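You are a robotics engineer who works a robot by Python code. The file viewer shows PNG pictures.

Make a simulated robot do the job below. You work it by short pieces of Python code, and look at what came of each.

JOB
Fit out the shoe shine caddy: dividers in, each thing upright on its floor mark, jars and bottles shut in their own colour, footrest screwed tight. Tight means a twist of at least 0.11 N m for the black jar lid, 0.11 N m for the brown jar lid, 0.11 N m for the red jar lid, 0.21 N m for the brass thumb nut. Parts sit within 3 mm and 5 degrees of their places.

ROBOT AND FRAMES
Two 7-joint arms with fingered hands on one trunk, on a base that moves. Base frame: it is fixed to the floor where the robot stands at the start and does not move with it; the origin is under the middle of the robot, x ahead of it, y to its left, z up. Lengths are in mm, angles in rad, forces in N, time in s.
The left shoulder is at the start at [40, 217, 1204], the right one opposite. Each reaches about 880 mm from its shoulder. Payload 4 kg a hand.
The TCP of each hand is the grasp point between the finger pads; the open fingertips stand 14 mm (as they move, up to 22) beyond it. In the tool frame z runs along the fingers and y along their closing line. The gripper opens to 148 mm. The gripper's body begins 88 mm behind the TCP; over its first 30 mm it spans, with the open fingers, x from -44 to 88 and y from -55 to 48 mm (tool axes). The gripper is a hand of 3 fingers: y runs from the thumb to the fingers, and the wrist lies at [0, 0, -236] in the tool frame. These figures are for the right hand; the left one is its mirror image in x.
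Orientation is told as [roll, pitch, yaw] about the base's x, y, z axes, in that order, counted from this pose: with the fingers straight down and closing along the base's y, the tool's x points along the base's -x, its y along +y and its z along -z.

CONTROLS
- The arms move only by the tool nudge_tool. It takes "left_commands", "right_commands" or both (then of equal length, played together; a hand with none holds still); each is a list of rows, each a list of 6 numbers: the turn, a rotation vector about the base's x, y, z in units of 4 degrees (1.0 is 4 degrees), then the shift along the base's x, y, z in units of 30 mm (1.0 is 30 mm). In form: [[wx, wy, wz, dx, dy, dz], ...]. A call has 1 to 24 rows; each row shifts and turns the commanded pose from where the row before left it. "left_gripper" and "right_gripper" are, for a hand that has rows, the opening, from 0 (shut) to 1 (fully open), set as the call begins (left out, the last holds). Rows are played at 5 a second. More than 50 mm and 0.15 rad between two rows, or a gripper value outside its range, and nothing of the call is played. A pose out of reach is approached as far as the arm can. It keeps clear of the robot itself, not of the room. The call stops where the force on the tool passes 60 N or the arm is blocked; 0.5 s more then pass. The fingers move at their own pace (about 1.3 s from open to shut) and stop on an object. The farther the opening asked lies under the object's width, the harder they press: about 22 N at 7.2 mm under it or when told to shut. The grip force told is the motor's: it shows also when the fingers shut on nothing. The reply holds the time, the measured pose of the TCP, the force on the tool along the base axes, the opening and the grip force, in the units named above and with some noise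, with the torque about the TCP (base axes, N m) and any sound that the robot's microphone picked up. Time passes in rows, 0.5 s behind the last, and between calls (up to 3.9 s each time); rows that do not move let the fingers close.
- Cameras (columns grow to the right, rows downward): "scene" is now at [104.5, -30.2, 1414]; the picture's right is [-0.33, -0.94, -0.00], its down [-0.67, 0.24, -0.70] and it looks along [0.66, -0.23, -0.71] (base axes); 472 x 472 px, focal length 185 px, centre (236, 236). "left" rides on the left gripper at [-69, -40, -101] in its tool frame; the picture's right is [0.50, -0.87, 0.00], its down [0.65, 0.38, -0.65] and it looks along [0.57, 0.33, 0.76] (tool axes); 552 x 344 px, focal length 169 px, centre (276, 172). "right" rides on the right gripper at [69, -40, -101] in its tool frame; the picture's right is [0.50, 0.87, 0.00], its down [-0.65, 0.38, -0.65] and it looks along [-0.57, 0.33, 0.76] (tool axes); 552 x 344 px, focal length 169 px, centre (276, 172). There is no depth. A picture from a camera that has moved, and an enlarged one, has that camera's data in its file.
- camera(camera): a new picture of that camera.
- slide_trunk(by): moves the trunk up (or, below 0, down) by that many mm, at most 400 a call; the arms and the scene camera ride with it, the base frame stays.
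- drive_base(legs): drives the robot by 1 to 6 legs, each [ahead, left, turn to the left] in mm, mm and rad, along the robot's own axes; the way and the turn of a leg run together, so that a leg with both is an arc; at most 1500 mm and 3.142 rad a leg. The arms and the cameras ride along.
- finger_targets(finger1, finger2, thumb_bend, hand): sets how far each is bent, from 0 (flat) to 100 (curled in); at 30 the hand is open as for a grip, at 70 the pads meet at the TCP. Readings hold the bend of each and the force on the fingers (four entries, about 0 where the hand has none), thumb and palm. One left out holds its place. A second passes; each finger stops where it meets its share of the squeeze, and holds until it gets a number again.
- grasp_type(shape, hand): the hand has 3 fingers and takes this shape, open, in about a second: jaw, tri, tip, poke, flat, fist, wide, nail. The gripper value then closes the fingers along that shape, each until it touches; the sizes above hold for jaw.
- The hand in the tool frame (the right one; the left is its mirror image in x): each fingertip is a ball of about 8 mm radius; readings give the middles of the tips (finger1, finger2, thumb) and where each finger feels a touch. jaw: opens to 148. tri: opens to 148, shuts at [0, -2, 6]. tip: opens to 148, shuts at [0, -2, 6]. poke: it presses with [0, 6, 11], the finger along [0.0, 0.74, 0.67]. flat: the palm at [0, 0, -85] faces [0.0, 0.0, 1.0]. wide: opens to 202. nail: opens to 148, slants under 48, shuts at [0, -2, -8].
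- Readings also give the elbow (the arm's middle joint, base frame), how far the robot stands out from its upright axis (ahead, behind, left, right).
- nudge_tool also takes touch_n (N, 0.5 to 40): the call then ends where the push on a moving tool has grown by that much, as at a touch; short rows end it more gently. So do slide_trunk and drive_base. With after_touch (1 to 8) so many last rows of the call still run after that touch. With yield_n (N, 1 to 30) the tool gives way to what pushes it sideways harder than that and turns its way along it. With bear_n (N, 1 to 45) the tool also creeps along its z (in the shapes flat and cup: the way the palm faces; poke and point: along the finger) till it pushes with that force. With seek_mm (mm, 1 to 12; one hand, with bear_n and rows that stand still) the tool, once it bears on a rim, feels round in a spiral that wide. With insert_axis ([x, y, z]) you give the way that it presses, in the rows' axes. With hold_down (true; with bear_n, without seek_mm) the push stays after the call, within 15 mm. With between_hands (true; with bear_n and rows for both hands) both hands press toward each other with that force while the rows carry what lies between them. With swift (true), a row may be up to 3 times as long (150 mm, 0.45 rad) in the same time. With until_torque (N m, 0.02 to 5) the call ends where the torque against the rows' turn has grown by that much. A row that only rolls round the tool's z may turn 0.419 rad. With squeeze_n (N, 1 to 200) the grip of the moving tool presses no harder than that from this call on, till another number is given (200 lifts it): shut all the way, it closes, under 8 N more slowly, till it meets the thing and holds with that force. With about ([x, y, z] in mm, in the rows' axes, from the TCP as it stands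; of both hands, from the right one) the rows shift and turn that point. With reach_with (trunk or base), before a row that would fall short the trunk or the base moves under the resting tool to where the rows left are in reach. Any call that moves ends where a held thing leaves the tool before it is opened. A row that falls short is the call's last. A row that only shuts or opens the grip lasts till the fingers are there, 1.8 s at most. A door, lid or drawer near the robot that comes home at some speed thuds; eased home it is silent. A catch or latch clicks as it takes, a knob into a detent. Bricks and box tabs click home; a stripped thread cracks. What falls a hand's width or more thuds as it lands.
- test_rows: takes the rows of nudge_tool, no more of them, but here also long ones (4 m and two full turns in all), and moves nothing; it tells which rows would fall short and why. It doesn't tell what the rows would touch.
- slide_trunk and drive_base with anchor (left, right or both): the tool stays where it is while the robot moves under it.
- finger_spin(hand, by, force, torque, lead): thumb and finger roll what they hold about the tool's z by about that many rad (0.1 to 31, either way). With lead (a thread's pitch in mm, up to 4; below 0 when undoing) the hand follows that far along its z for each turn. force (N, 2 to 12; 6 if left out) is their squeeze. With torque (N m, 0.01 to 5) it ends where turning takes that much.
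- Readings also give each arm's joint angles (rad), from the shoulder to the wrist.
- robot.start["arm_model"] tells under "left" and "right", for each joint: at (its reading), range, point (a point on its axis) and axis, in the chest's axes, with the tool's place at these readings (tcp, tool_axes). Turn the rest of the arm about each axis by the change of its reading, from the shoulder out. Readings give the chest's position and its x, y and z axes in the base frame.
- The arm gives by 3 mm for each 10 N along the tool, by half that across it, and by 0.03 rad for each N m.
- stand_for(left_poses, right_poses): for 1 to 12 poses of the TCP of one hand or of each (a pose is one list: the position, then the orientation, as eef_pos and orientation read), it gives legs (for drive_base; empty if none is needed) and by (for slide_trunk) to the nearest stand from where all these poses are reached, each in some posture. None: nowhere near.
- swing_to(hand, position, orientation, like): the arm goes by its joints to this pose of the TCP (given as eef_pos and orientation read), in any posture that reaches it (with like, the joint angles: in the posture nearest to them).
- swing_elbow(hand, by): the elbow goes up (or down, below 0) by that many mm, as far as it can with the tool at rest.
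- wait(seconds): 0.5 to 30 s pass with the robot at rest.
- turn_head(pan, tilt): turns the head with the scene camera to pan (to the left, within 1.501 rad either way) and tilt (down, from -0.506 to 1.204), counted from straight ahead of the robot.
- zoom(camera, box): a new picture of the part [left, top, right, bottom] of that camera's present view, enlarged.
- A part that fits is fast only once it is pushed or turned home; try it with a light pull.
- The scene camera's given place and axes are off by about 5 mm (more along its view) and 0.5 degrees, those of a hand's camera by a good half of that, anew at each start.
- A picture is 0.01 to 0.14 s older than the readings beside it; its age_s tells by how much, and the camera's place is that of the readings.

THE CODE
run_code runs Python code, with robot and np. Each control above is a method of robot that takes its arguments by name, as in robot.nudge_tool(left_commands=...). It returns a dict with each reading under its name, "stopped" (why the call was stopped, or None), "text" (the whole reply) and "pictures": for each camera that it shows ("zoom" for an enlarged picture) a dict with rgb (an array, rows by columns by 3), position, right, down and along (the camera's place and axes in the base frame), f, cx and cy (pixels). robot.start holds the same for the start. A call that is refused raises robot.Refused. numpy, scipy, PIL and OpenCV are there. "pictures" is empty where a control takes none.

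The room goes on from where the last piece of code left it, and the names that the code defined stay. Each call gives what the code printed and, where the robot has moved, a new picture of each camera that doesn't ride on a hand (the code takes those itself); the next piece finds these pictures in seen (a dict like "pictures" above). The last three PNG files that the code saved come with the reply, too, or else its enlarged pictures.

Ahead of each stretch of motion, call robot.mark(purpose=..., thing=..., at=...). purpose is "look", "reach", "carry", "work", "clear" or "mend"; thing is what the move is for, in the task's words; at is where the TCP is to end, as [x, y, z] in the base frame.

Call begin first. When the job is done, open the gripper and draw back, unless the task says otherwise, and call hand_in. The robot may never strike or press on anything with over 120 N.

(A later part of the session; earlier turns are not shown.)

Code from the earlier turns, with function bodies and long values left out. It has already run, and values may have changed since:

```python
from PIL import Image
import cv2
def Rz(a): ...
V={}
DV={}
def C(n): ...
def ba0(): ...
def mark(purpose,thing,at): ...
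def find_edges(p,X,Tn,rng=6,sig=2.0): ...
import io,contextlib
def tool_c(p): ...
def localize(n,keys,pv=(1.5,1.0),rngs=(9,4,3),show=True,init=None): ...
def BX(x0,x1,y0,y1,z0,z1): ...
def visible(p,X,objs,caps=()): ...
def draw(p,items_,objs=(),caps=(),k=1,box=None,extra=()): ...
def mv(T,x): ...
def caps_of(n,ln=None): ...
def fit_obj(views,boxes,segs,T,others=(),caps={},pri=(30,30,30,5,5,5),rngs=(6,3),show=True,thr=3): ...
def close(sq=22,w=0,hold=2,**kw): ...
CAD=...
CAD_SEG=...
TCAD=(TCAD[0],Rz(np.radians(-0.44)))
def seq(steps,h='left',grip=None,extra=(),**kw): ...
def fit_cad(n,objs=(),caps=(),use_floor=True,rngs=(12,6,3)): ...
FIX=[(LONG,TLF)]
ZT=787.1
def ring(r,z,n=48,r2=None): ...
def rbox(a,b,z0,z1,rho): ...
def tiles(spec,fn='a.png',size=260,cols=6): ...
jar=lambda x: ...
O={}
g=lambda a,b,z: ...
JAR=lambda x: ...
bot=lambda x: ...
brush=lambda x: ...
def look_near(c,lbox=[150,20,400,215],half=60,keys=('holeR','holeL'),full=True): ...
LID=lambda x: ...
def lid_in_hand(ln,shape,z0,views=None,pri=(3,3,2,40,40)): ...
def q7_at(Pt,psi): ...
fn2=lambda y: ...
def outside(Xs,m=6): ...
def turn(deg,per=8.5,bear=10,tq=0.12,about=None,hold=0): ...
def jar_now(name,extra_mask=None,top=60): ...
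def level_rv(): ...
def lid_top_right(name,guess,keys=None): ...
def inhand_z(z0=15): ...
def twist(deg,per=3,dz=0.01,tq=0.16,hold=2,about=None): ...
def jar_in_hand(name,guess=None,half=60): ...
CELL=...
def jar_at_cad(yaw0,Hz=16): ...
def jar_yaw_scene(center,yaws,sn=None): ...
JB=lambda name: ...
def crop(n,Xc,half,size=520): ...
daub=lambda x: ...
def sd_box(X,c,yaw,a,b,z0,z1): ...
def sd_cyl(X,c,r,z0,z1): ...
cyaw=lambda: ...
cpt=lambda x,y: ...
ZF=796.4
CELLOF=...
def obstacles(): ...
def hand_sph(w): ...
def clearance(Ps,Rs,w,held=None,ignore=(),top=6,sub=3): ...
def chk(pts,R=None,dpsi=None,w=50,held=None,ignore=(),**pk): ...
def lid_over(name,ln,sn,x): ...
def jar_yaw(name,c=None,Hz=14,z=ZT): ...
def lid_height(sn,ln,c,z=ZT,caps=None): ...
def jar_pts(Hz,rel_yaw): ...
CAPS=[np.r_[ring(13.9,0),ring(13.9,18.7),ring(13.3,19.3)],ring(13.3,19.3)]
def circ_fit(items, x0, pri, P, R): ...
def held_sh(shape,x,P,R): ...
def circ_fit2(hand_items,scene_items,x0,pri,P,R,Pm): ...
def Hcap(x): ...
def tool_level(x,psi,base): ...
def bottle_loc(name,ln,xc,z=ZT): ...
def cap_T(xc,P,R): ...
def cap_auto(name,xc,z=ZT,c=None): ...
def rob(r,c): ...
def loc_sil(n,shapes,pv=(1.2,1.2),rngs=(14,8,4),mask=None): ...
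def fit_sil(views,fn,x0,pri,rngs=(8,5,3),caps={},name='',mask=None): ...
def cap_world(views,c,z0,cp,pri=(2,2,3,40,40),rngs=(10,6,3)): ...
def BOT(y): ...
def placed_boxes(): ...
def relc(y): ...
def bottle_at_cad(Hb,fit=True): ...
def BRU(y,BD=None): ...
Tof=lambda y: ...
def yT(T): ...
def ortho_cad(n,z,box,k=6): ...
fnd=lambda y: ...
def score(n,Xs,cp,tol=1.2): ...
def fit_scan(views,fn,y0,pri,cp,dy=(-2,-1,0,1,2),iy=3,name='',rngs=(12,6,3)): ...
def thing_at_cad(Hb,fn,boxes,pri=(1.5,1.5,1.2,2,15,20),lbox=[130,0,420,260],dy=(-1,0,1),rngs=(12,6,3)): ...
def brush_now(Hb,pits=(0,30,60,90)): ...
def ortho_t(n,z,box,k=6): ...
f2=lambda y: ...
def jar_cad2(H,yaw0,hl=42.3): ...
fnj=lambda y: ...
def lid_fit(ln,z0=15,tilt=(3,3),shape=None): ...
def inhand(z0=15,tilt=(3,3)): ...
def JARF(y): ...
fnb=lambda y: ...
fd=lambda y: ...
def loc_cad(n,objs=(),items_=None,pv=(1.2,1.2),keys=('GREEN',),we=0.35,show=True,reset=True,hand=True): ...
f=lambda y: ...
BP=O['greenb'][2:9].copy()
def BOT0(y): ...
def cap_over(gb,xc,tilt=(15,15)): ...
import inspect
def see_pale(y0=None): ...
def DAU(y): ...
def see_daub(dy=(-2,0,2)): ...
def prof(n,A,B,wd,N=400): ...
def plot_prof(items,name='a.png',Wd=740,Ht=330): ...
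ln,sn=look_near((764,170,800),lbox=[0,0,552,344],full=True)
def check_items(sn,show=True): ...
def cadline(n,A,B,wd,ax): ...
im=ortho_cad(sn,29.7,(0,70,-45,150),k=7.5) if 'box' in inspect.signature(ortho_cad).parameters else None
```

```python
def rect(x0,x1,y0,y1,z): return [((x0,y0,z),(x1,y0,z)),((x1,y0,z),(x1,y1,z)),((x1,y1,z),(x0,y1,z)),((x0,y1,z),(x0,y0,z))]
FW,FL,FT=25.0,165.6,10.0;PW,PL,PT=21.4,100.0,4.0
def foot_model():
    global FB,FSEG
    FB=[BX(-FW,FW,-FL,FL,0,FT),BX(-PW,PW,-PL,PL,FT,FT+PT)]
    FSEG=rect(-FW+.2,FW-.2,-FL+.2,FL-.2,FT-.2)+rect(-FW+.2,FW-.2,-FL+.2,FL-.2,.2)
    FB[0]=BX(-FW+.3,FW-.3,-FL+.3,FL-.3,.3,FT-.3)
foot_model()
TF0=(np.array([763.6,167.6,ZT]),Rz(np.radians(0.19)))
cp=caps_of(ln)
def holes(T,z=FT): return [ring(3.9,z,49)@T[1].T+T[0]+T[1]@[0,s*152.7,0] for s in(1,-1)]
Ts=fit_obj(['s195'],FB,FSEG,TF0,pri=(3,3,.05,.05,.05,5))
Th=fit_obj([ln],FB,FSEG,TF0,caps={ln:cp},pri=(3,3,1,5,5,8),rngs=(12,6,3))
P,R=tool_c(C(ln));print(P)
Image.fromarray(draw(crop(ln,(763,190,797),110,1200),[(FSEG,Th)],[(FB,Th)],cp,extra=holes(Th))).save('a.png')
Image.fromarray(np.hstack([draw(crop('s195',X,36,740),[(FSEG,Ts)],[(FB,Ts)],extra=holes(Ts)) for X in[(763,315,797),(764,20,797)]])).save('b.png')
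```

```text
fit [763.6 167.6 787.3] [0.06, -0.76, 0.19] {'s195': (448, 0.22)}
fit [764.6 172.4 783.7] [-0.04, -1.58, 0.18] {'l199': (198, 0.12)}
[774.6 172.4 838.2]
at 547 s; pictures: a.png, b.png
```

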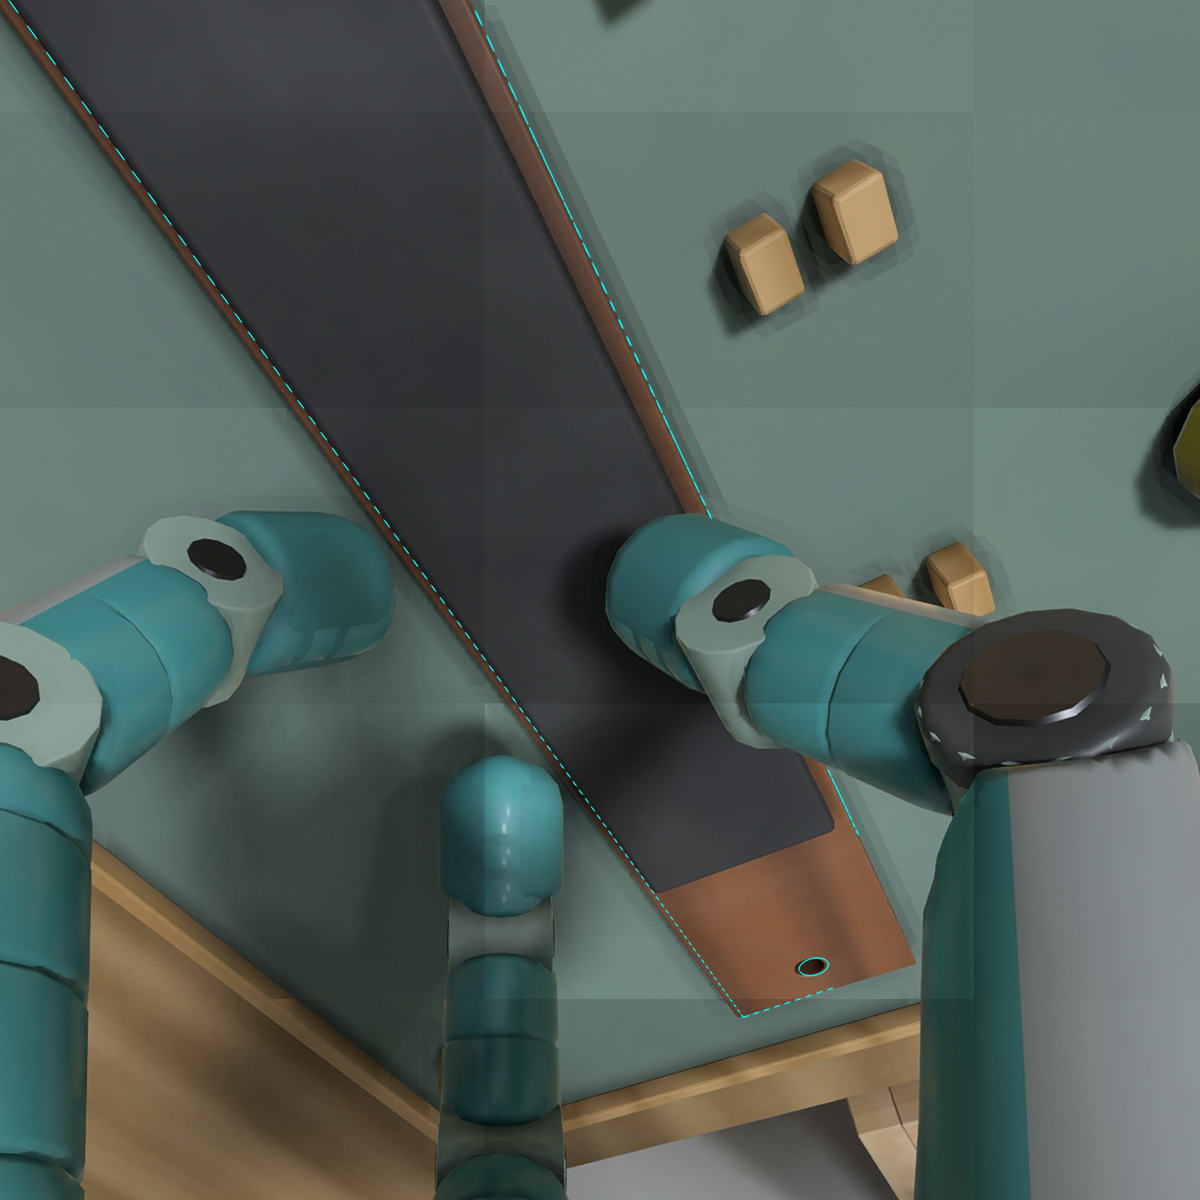

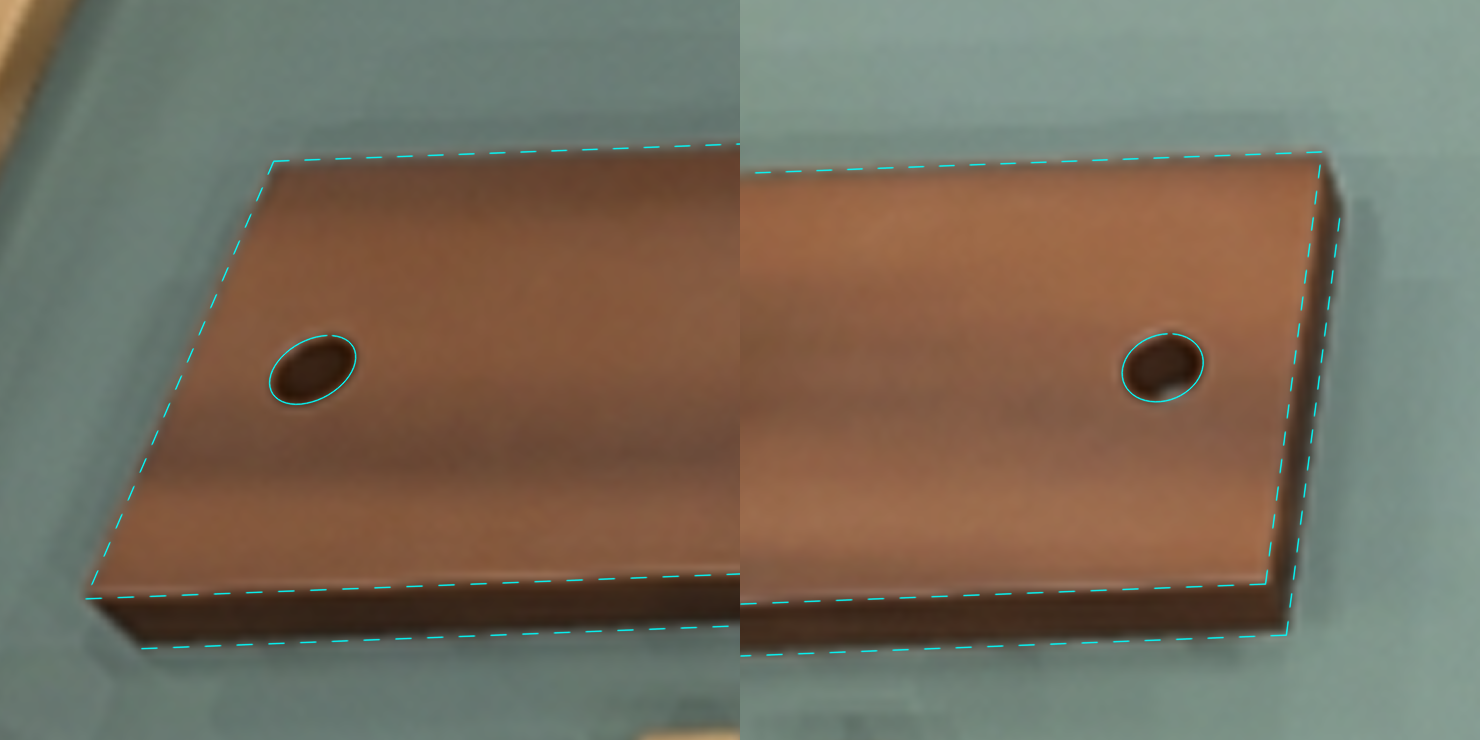

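```python
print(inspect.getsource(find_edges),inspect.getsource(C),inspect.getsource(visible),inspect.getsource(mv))
def redview(n):
    m=dict(V[n]);im=cv2.GaussianBlur(m['rgb'].astype(np.float32),(0,0),0.8);g=np.clip(128+700*(im[...,0]-im[...,1])/(im.sum(2)+25),0,255).astype(np.uint8)
    m['rgb']=np.dstack([g]*3);V[n+'r']=m;DV[n+'r']=DV.get(n,np.zeros(6)).copy();return n+'r'
lr=redview(ln)
Image.fromarray(draw(crop(lr,(763,190,797),110,1000),[(FSEG,TF0)],[(FB,TF0)],cp,extra=holes(TF0))).save('a.png')
```

```text
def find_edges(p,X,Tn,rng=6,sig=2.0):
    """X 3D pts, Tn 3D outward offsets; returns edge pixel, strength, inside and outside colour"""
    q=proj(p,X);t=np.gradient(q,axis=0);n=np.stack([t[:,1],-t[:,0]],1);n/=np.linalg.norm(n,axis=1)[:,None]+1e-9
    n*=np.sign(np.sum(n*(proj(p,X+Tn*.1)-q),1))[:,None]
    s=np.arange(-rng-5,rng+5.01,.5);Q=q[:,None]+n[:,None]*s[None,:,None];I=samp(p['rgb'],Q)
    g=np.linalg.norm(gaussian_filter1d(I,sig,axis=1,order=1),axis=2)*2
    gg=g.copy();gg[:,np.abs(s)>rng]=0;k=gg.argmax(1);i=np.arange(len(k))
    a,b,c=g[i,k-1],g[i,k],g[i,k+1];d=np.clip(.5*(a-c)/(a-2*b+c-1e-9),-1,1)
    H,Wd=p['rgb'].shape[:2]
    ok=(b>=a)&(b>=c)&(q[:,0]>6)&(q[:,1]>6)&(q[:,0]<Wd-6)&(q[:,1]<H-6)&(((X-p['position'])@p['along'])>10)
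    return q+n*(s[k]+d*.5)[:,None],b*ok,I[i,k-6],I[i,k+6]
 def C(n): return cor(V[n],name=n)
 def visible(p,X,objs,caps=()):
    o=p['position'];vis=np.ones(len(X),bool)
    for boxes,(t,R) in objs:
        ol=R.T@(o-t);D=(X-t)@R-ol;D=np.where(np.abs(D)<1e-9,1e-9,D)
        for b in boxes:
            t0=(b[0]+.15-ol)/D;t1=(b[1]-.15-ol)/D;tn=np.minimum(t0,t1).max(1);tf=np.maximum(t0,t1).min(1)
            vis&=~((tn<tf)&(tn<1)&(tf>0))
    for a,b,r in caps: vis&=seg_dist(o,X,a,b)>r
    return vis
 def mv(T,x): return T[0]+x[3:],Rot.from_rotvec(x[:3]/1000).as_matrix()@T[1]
at 547 s; pictures: a.png
```

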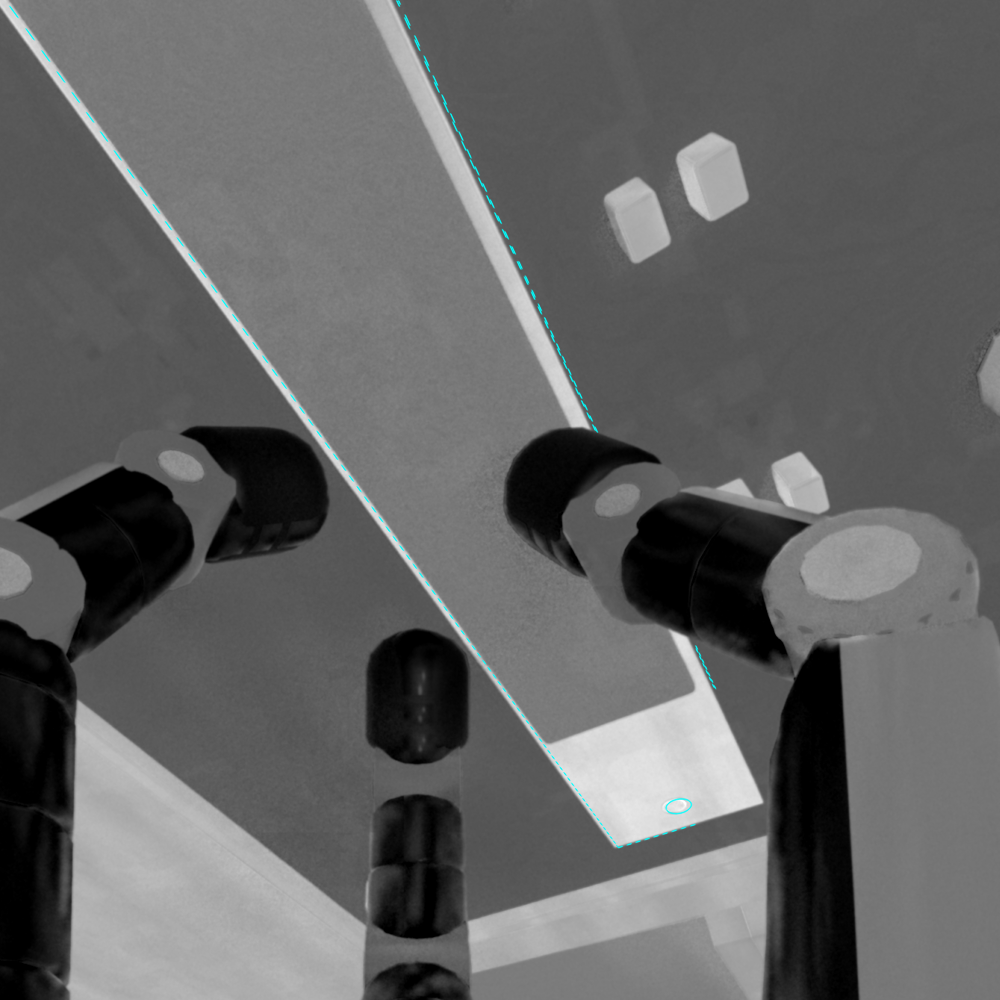

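```python
r=seq([(0.4,0.8,-3),(0.4,0.8,-7),(0.3,0.6,-9),(0,0,-8),(0,0,-4,0.3,0.1,0),(0,0,0)],grip=88,extra=('left_fingertips','left_bend'))
ln,sn=look_near((764,170,800),lbox=[60,0,500,300],full=True);localize(sn,('holeR','holeL'))
cp=caps_of(ln);lr=redview(ln)
Th=fit_obj([lr],FB,FSEG,(TF0[0]+[1.2,0,0],TF0[1]),caps={lr:cp},pri=(1,1,2,3,3,.5),rngs=(8,5,3));P,R=tool_c(C(ln));print(P,Th[0]-P)
Image.fromarray(draw(crop(ln,(768,185,797),105,1200),[(FSEG,Th)],[(FB,Th)],cp,extra=holes(Th))).save('a.png')
```

```text
t 548.0 stop None | left uvz [775.9 176.  808.2] rpy [-0.57, 0.23, -89.66] F [ 0.4 -0.   1.2] Tq [-0.038, 0.038, 0.0] w 88.0 gf 0.0
    left_fingertips [[-44.4, 26.4, 6.1], [45.0, 25.4, 6.0], [0.0, -52.1, 6.5]]
    left_bend [46.0, 46.0, 47.0]
s200 {'holeR': 24, 'holeL': 24} rms 0.23 [-0.  -0.1 -0.   0.   0.  -0.1]
fit [763.5 166.7 788. ] [0.01, -0.76, 0.2] {'l200r': (284, 0.13)}
[775.9 174.7 808.4] [-12.4  -8.  -20.4]
at 548 s; pictures: scene, a.png
```

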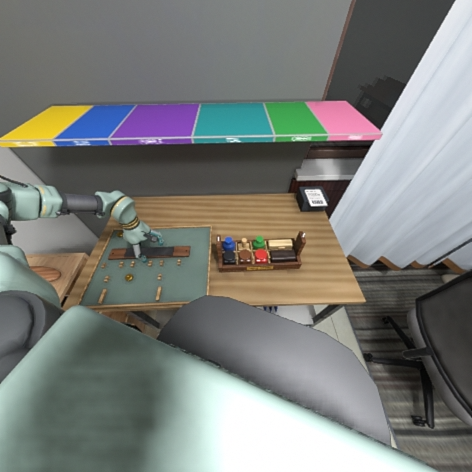

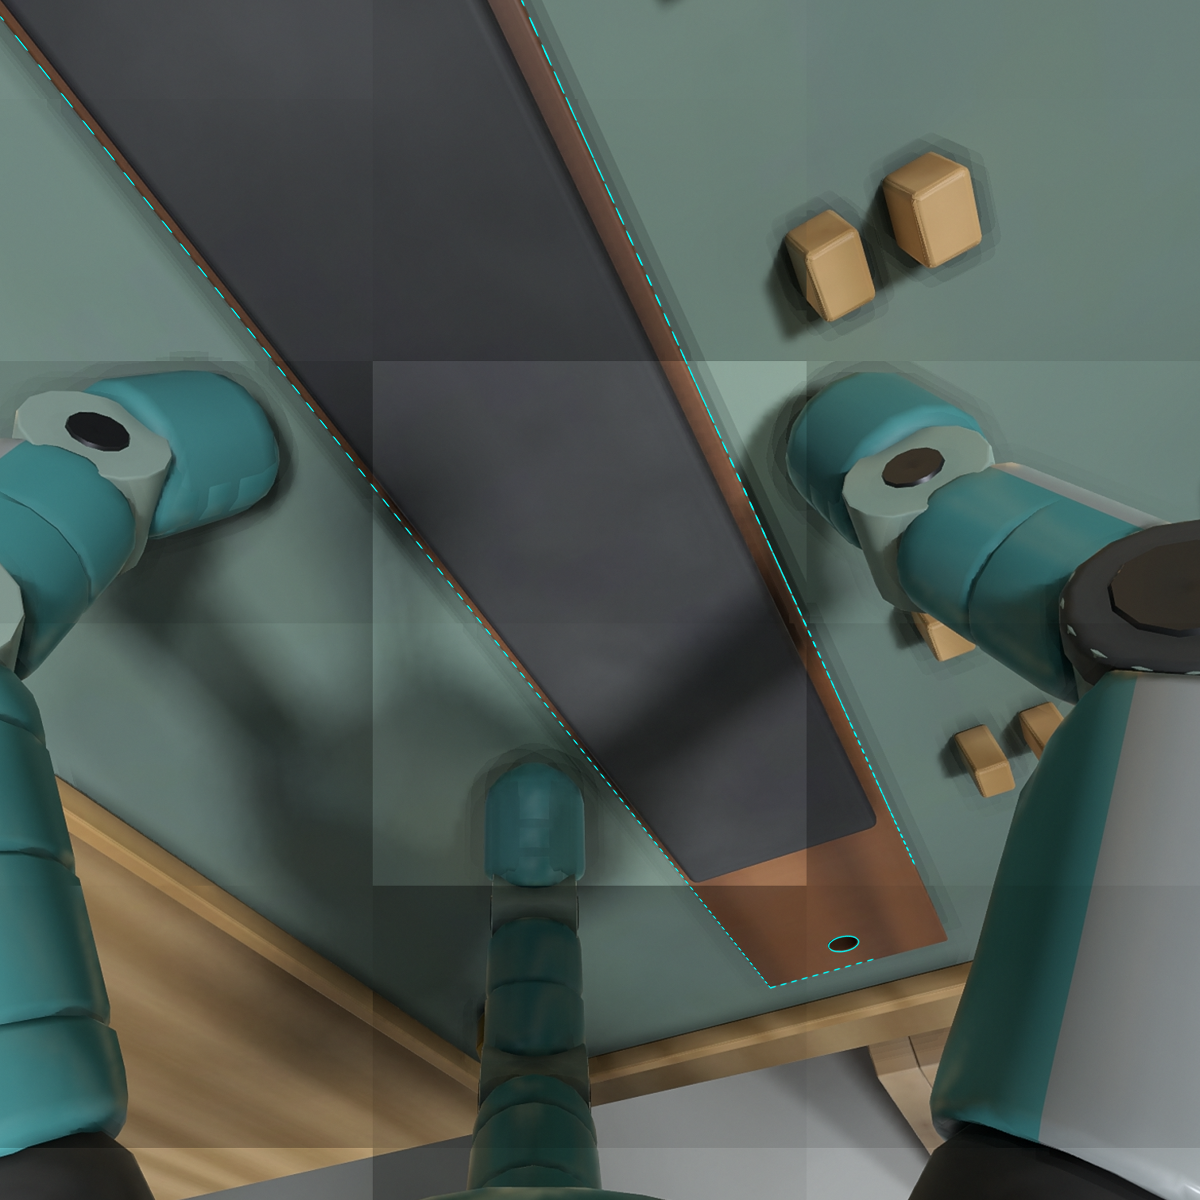

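```python
r=seq([(-0.4,-0.3,-1.5,0.25,-0.1,0),(-0.4,-0.3,-1.5,0.25,-0.1,0)]+[(0,0,-1.0)]*8,grip=80,touch_n=5,extra=('left_fingertips','left_finger forces','left_touch'))
```

```text
t 550.5 stop stopped in row 10 (left hand): the force on the tool changed by as much as was asked; the commanded pose now lies on the row's line, as far along as the tool got | left uvz [774.  173.9 800.6] rpy [0.17, 0.29, -89.54] F [0.5 0.6 3. ] Tq [-0.133, -0.046, -0.03] w 79.8 gf 0.1
    left_fingertips [[-41.2, 23.7, 5.9], [42.9, 24.3, 5.7], [0.9, -47.8, 5.7]]
    left_finger forces [3.0, 0.1, 0.0, 0.0, 0.0, 0.1]
    left_touch [[-41.9, 23.0, 15.0], None, None]
at 550 s; pictures: scene
```

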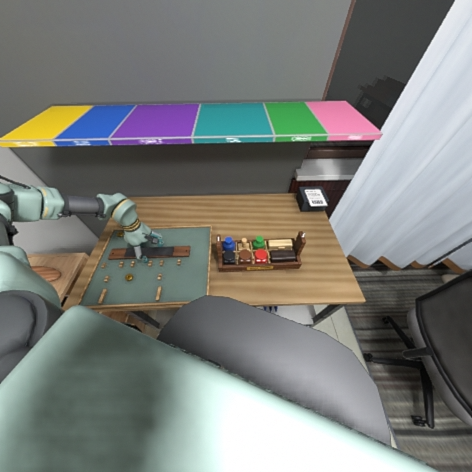

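```python
r=seq([(0,0,-0.8,0.03,-0.08,0)]*6,touch_n=8,extra=('left_fingertips','left_finger forces','left_touch'))
r=close(22);print(r.get('left_touch'))
ln,sn=look_near((764,170,800),lbox=[60,0,500,300],full=True)
cp=caps_of(ln);lr=redview(ln)
Th=fit_obj([lr],FB,FSEG,(TF0[0]+[0,0,0],TF0[1]),caps={lr:cp},pri=(3,3,5,3,3,.5),rngs=(12,5,3));P,R=tool_c(C(ln));print(P,Th[0]-P)
Image.fromarray(draw(crop(ln,(768,185,797),105,1200),[(FSEG,Th)],[(FB,Th)],cp,extra=holes(Th))).save('a.png')
```

```text
t 551.9 stop None | left uvz [773.4 174.5 800.9] rpy [0.4, 0.63, -89.54] F [-2.4  2.1  8.5] Tq [-0.247, -0.007, -0.03] w 79.9 gf 0.2
    left_fingertips [[-41.5, 23.3, 4.4], [42.9, 24.3, 5.7], [0.9, -47.8, 5.7]]
    left_finger forces [7.1, 0.0, 0.0, 0.1, 2.3, 0.0]
    left_touch [[-42.9, 20.9, 13.8], None, [-2.6, -52.1, 13.7]]
t 553.1 stop None | left uvz [777.3 171.8 802. ] rpy [0.63, 0.57, -89.54] F [1.9 0.3 9.4] Tq [-0.218, -0.126, 0.0] w 69.2 gf 0.0
    left_fingertips [[-38.8, 22.5, 6.4], [32.8, 19.9, 5.4], [-0.2, -44.6, 6.0]]
    left_finger forces [6.8, 3.2, 0.0, 0.0, 2.0, 0.0]
    left_bend [50.0, 54.0, 50.0]
[[-39.5, 20.0, 15.0], [34.0, 15.2, 12.0], [-4.2, -43.6, 10.4]]
fit [764.9 167.9 787.2] [-0.21, -1.98, 0.19] {'l201r': (247, 0.16)}
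[777.1 172.7 800.9] [-12.2  -4.8 -13.7]
at 553 s; pictures: scene, a.png
```

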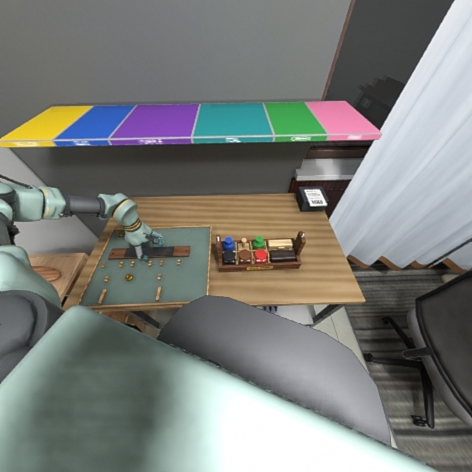

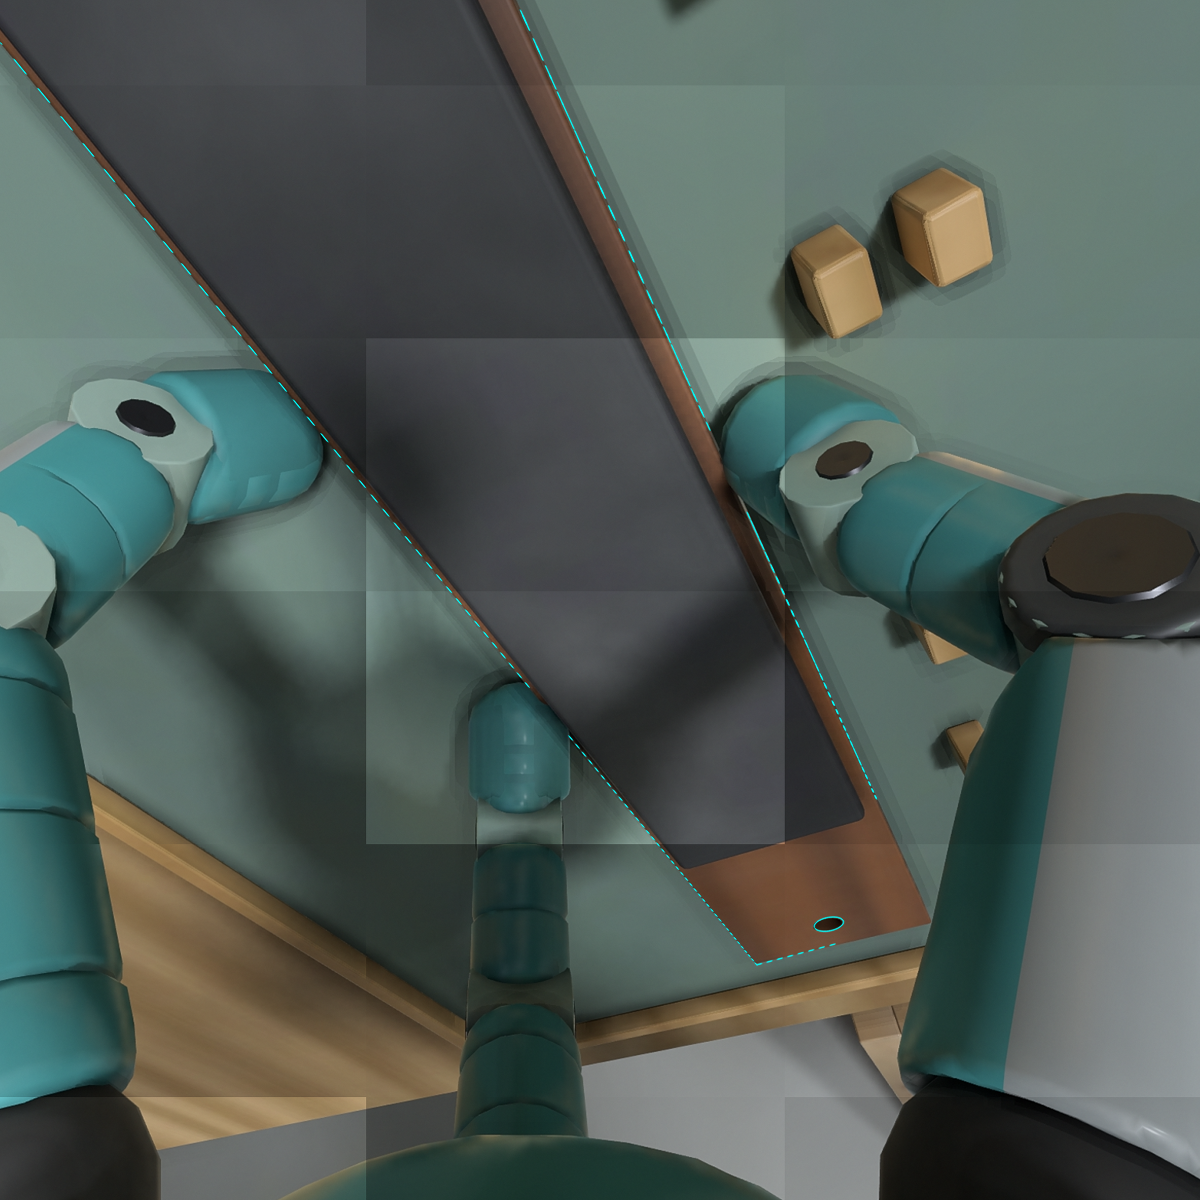

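```python
r=seq([(0,0,0.9),(0,0,0),(0,0,0),(0,0,0)],grip=0,squeeze_n=22,extra=('left_fingertips','left_finger forces','left_touch','left_bend','left_mean force'))
```

```text
t 554.6 stop None | left uvz [774.5 172.5 799.1] rpy [-0.11, 0.92, -89.37] F [-0.5 -0.9  9.2] Tq [-0.023, 0.208, 0.09] w 58.3 gf 21.8
    left_fingertips [[-19.1, 16.4, 1.4], [12.8, 16.9, 0.4], [-0.1, -42.9, 4.7]]
    left_finger forces [8.9, 13.7, 0.1, 0.0, 24.1, 0.0]
    left_touch [[-18.6, 12.3, 5.0], [12.4, 11.5, 6.5], [-1.3, -40.7, 7.5]]
    left_bend [63.0, 66.0, 50.0]
    left_mean force [0.73, 0.18, 9.81]
at 555 s; pictures: scene
```

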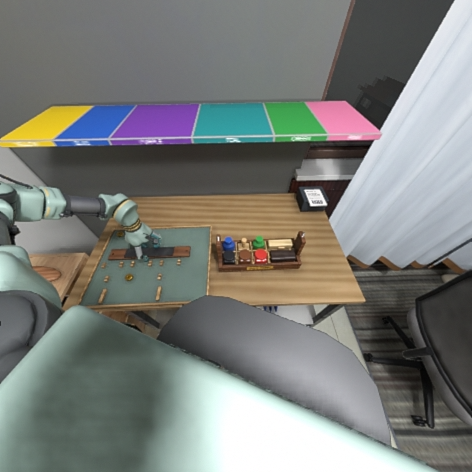

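```python
ln,sn=look_near((764,170,800),lbox=[60,0,500,300],full=True)
Image.fromarray(crop(ln,(772,176,797),60,1100)['rgb']).save('a.png')
Image.fromarray(crop(sn,(764,168,800),180,1400)['rgb'][400:1000]).save('b.png')
```

```text
at 555 s; pictures: a.png, b.png
```

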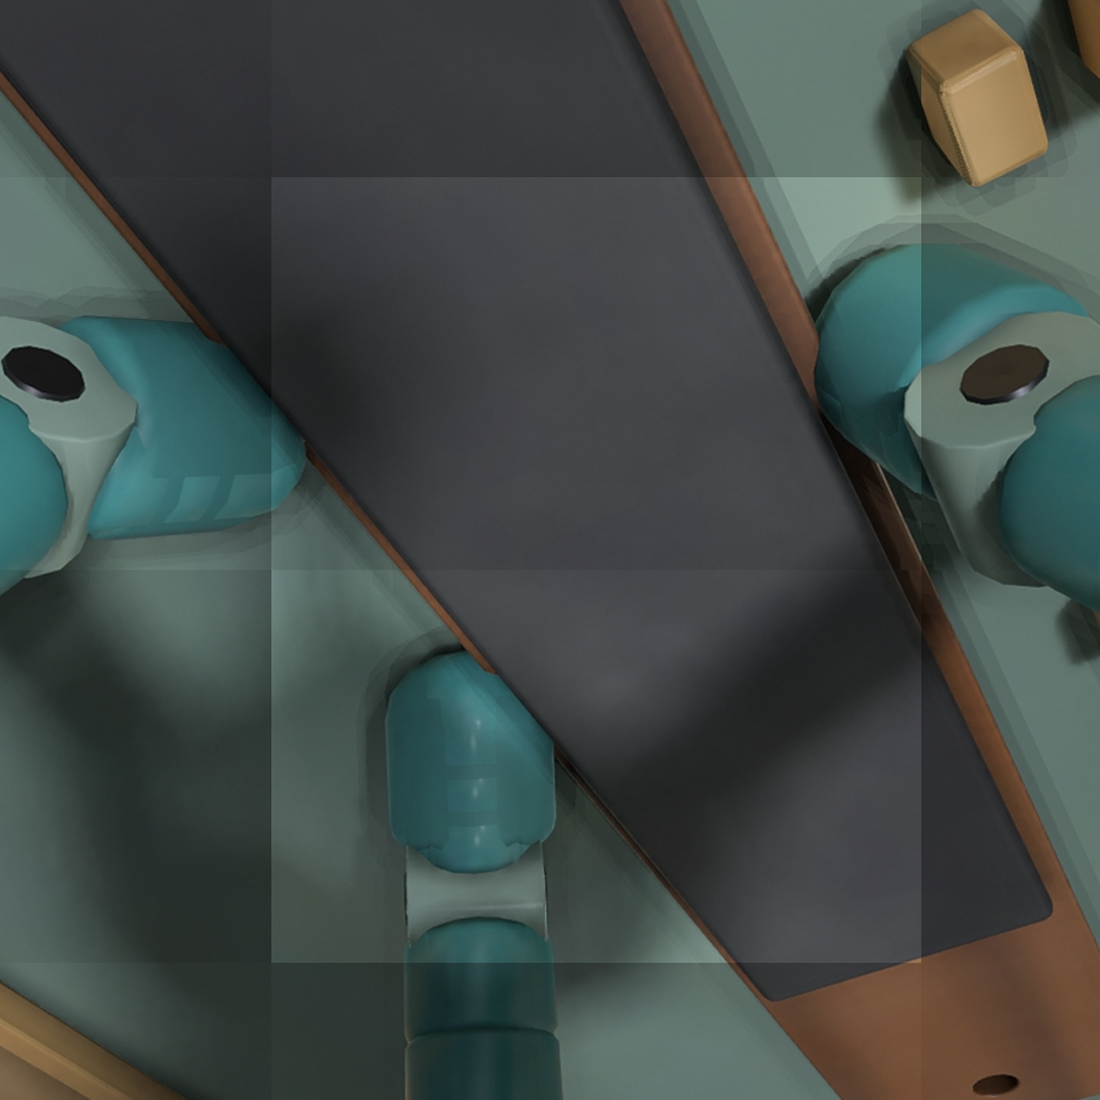

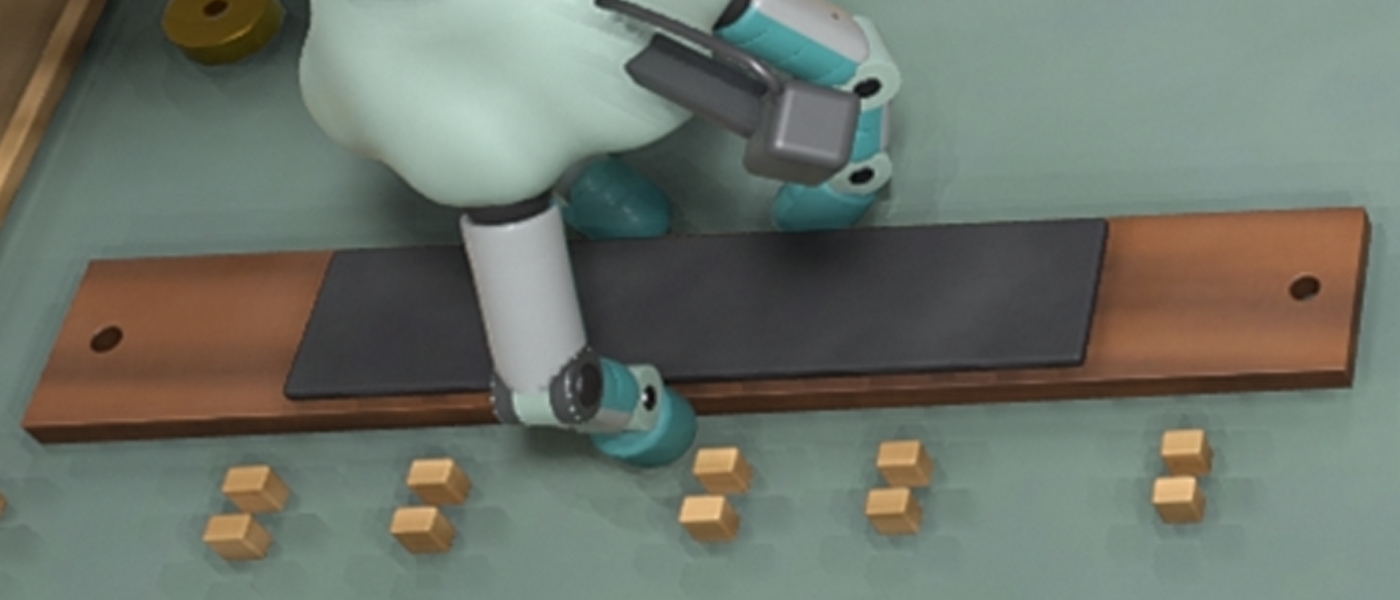

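```python
DV[sn]=DV['s200'].copy()
def padpts(T): return rbox(2*PW,2*PL,FT-3,FT+PT,1.5)@T[1].T+T[0]
def brdpts(T): return rbox(2*FW,2*FL,0,FT,0.8)@T[1].T+T[0]
# calibrate sizes on the views with the board at rest
def FOOT(y):
    T=Tof(y);return [brdpts(T)]
cp=caps_of(ln);lr=redview(ln);sr=redview(sn)
Ts=fit_obj([sn],FB,FSEG,TF0,caps={sn:cp},pri=(10,60,10,3,3,3),rngs=(12,6,3))
Th=fit_obj([lr],FB,FSEG,Ts,caps={lr:cp},pri=(10,60,10,3,3,3),rngs=(20,12,5,3))
Tb=fit_obj([lr,sn],FB,FSEG,Ts,caps={lr:cp,sn:cp},pri=(10,60,10,3,3,3),rngs=(20,12,5,3))
P,R=tool_c(C(ln));print(P,Th[0]-P)
Image.fromarray(draw(crop(ln,(768,185,797),105,1100),[(FSEG,Th)],[(FB,Th)],cp,extra=holes(Th))).save('a.png')
Image.fromarray(np.vstack([np.hstack([draw(crop(n,X,36,600),[(FSEG,T)],[(FB,T)],extra=holes(T)) for X in[(763,315,797),(764,20,797)]]) for n,T in((sn,TF0),('s200',TF0))])).save('b.png')
```

```text
fit [763.  166.9 785.5] [0.57, -2.05, 0.87] {'s202': (386, 0.22)}
fit [762.5 166.1 787.9] [-0.01, -1.13, 0.66] {'l202r': (222, 0.11)}
fit [762.5 166.7 786.1] [0.46, -1.38, 0.66] {'l202r': (220, 0.34), 's202': (385, 0.35)}
[775.5 173.2 799.9] [-13.   -7.2 -12.1]
at 555 s; pictures: a.png, b.png
```

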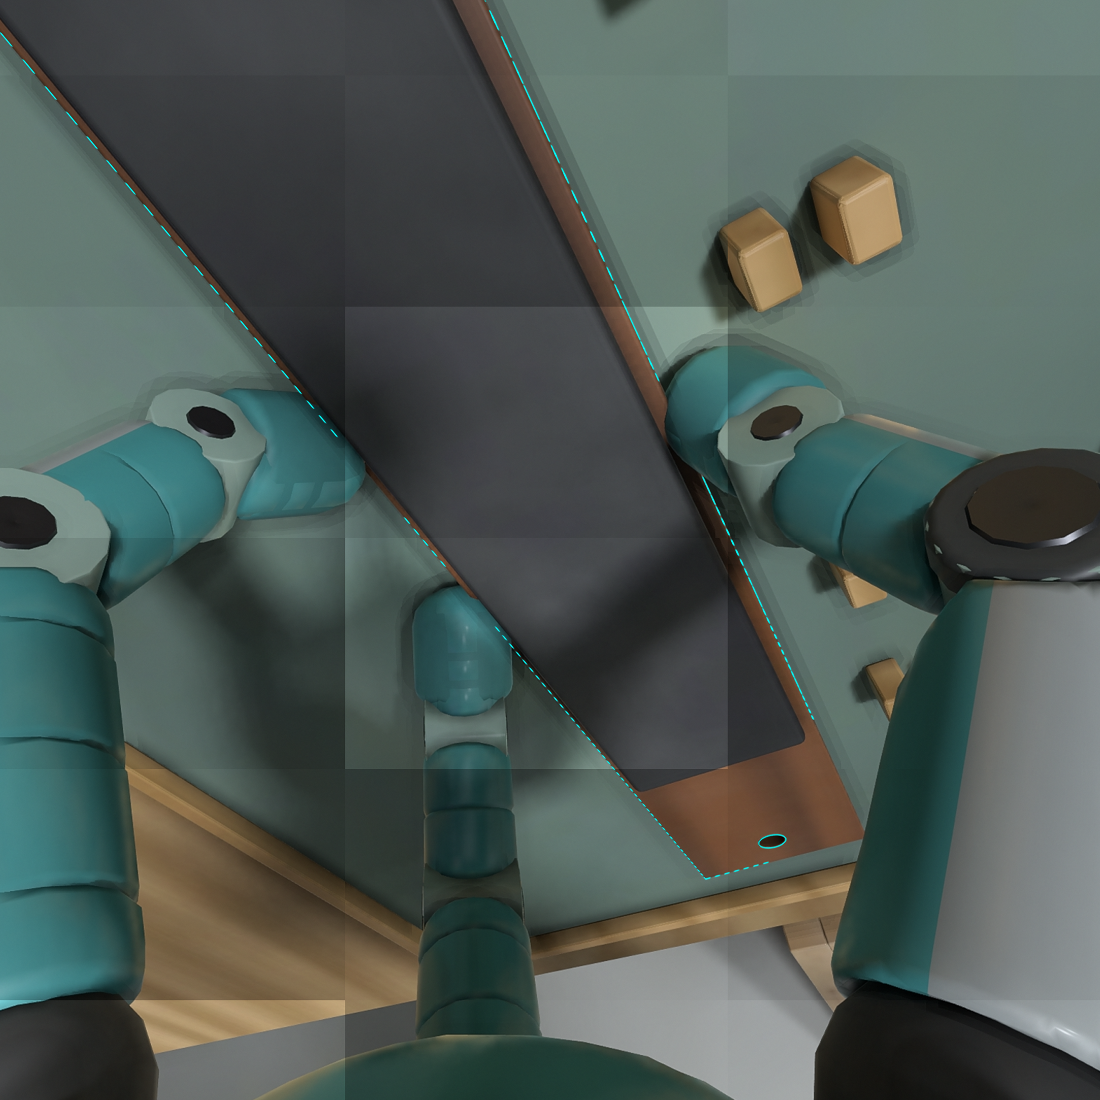

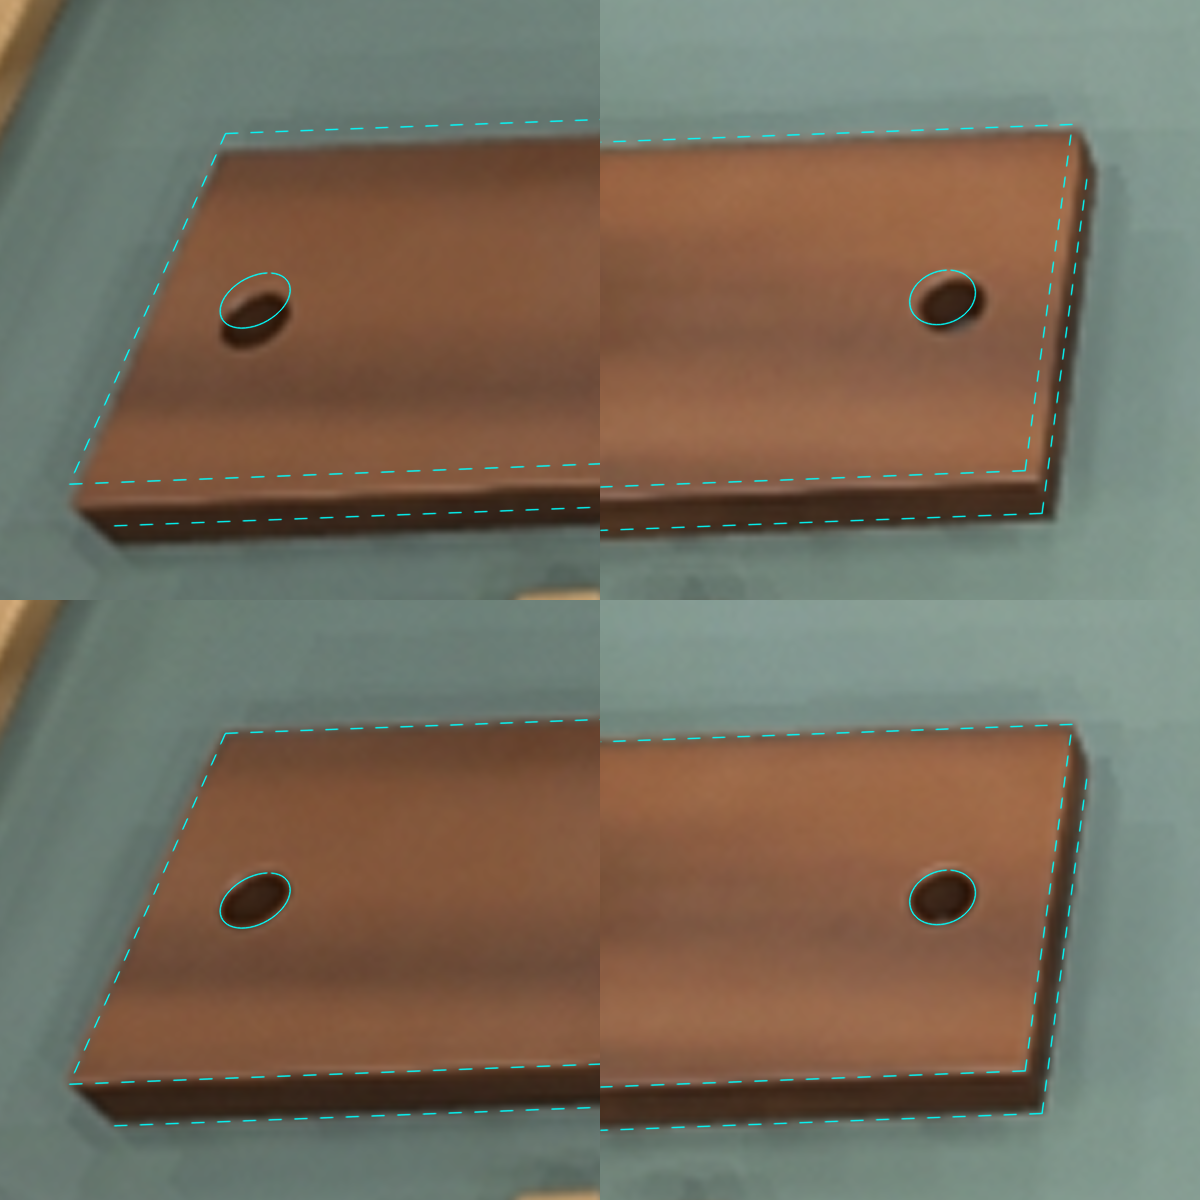

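```python
mark('carry','footrest',(738,-277,932))
r=seq([(0,0,2)]*5+[(0,0,0)]*4,extra=('left_fingertips','left_finger forces','left_touch','left_bend','left_mean force'))
ln,sn=look_near((764,170,800),lbox=[60,0,500,300],full=True);DV[sn]=DV['s200'].copy()
cp=caps_of(ln);lr=redview(ln);P,R=tool_c(C(ln))
Th=fit_obj([lr],FB,FSEG,(P+[-13,-7.2,-12.5],Tb[1]),caps={lr:cp},pri=(30,60,10,3,3,3),rngs=(30,20,12,5,3));print(P,Th[0]-P)
Image.fromarray(draw(crop(ln,(768,185,803),105,1100),[(FSEG,Th)],[(FB,Th)],cp,extra=holes(Th))).save('a.png')
Image.fromarray(draw(crop(sn,(764,168,800),180,1400),[(FSEG,Th)],[(FB,Th)],cp,extra=holes(Th))[400:1000]).save('b.png')
```

```text
t 556.6 stop None | left uvz [775.7 174.8 806.2] rpy [0.29, 1.15, -89.43] F [ 0.  -0.5 -1.9] Tq [0.018, 0.008, -0.04] w 54.3 gf 21.5
    left_fingertips [[-13.9, 16.7, 1.4], [6.9, 15.9, 0.6], [-0.1, -42.9, 4.7]]
    left_finger forces [11.3, 14.9, 0.0, 0.0, 25.1, 0.0]
    left_touch [[-14.0, 10.7, 9.3], [6.7, 10.8, 8.8], [0.3, -39.5, 6.2]]
    left_bend [65.0, 69.0, 50.0]
    left_mean force [0.05, -0.1, -1.63]
fit [761.7 168.9 792.5] [0.16, -0.13, -0.71] {'l203r': (229, 0.17)}
[775.8 175.5 806.5] [-14.1  -6.6 -14.1]
at 557 s; pictures: scene, a.png, b.png
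```

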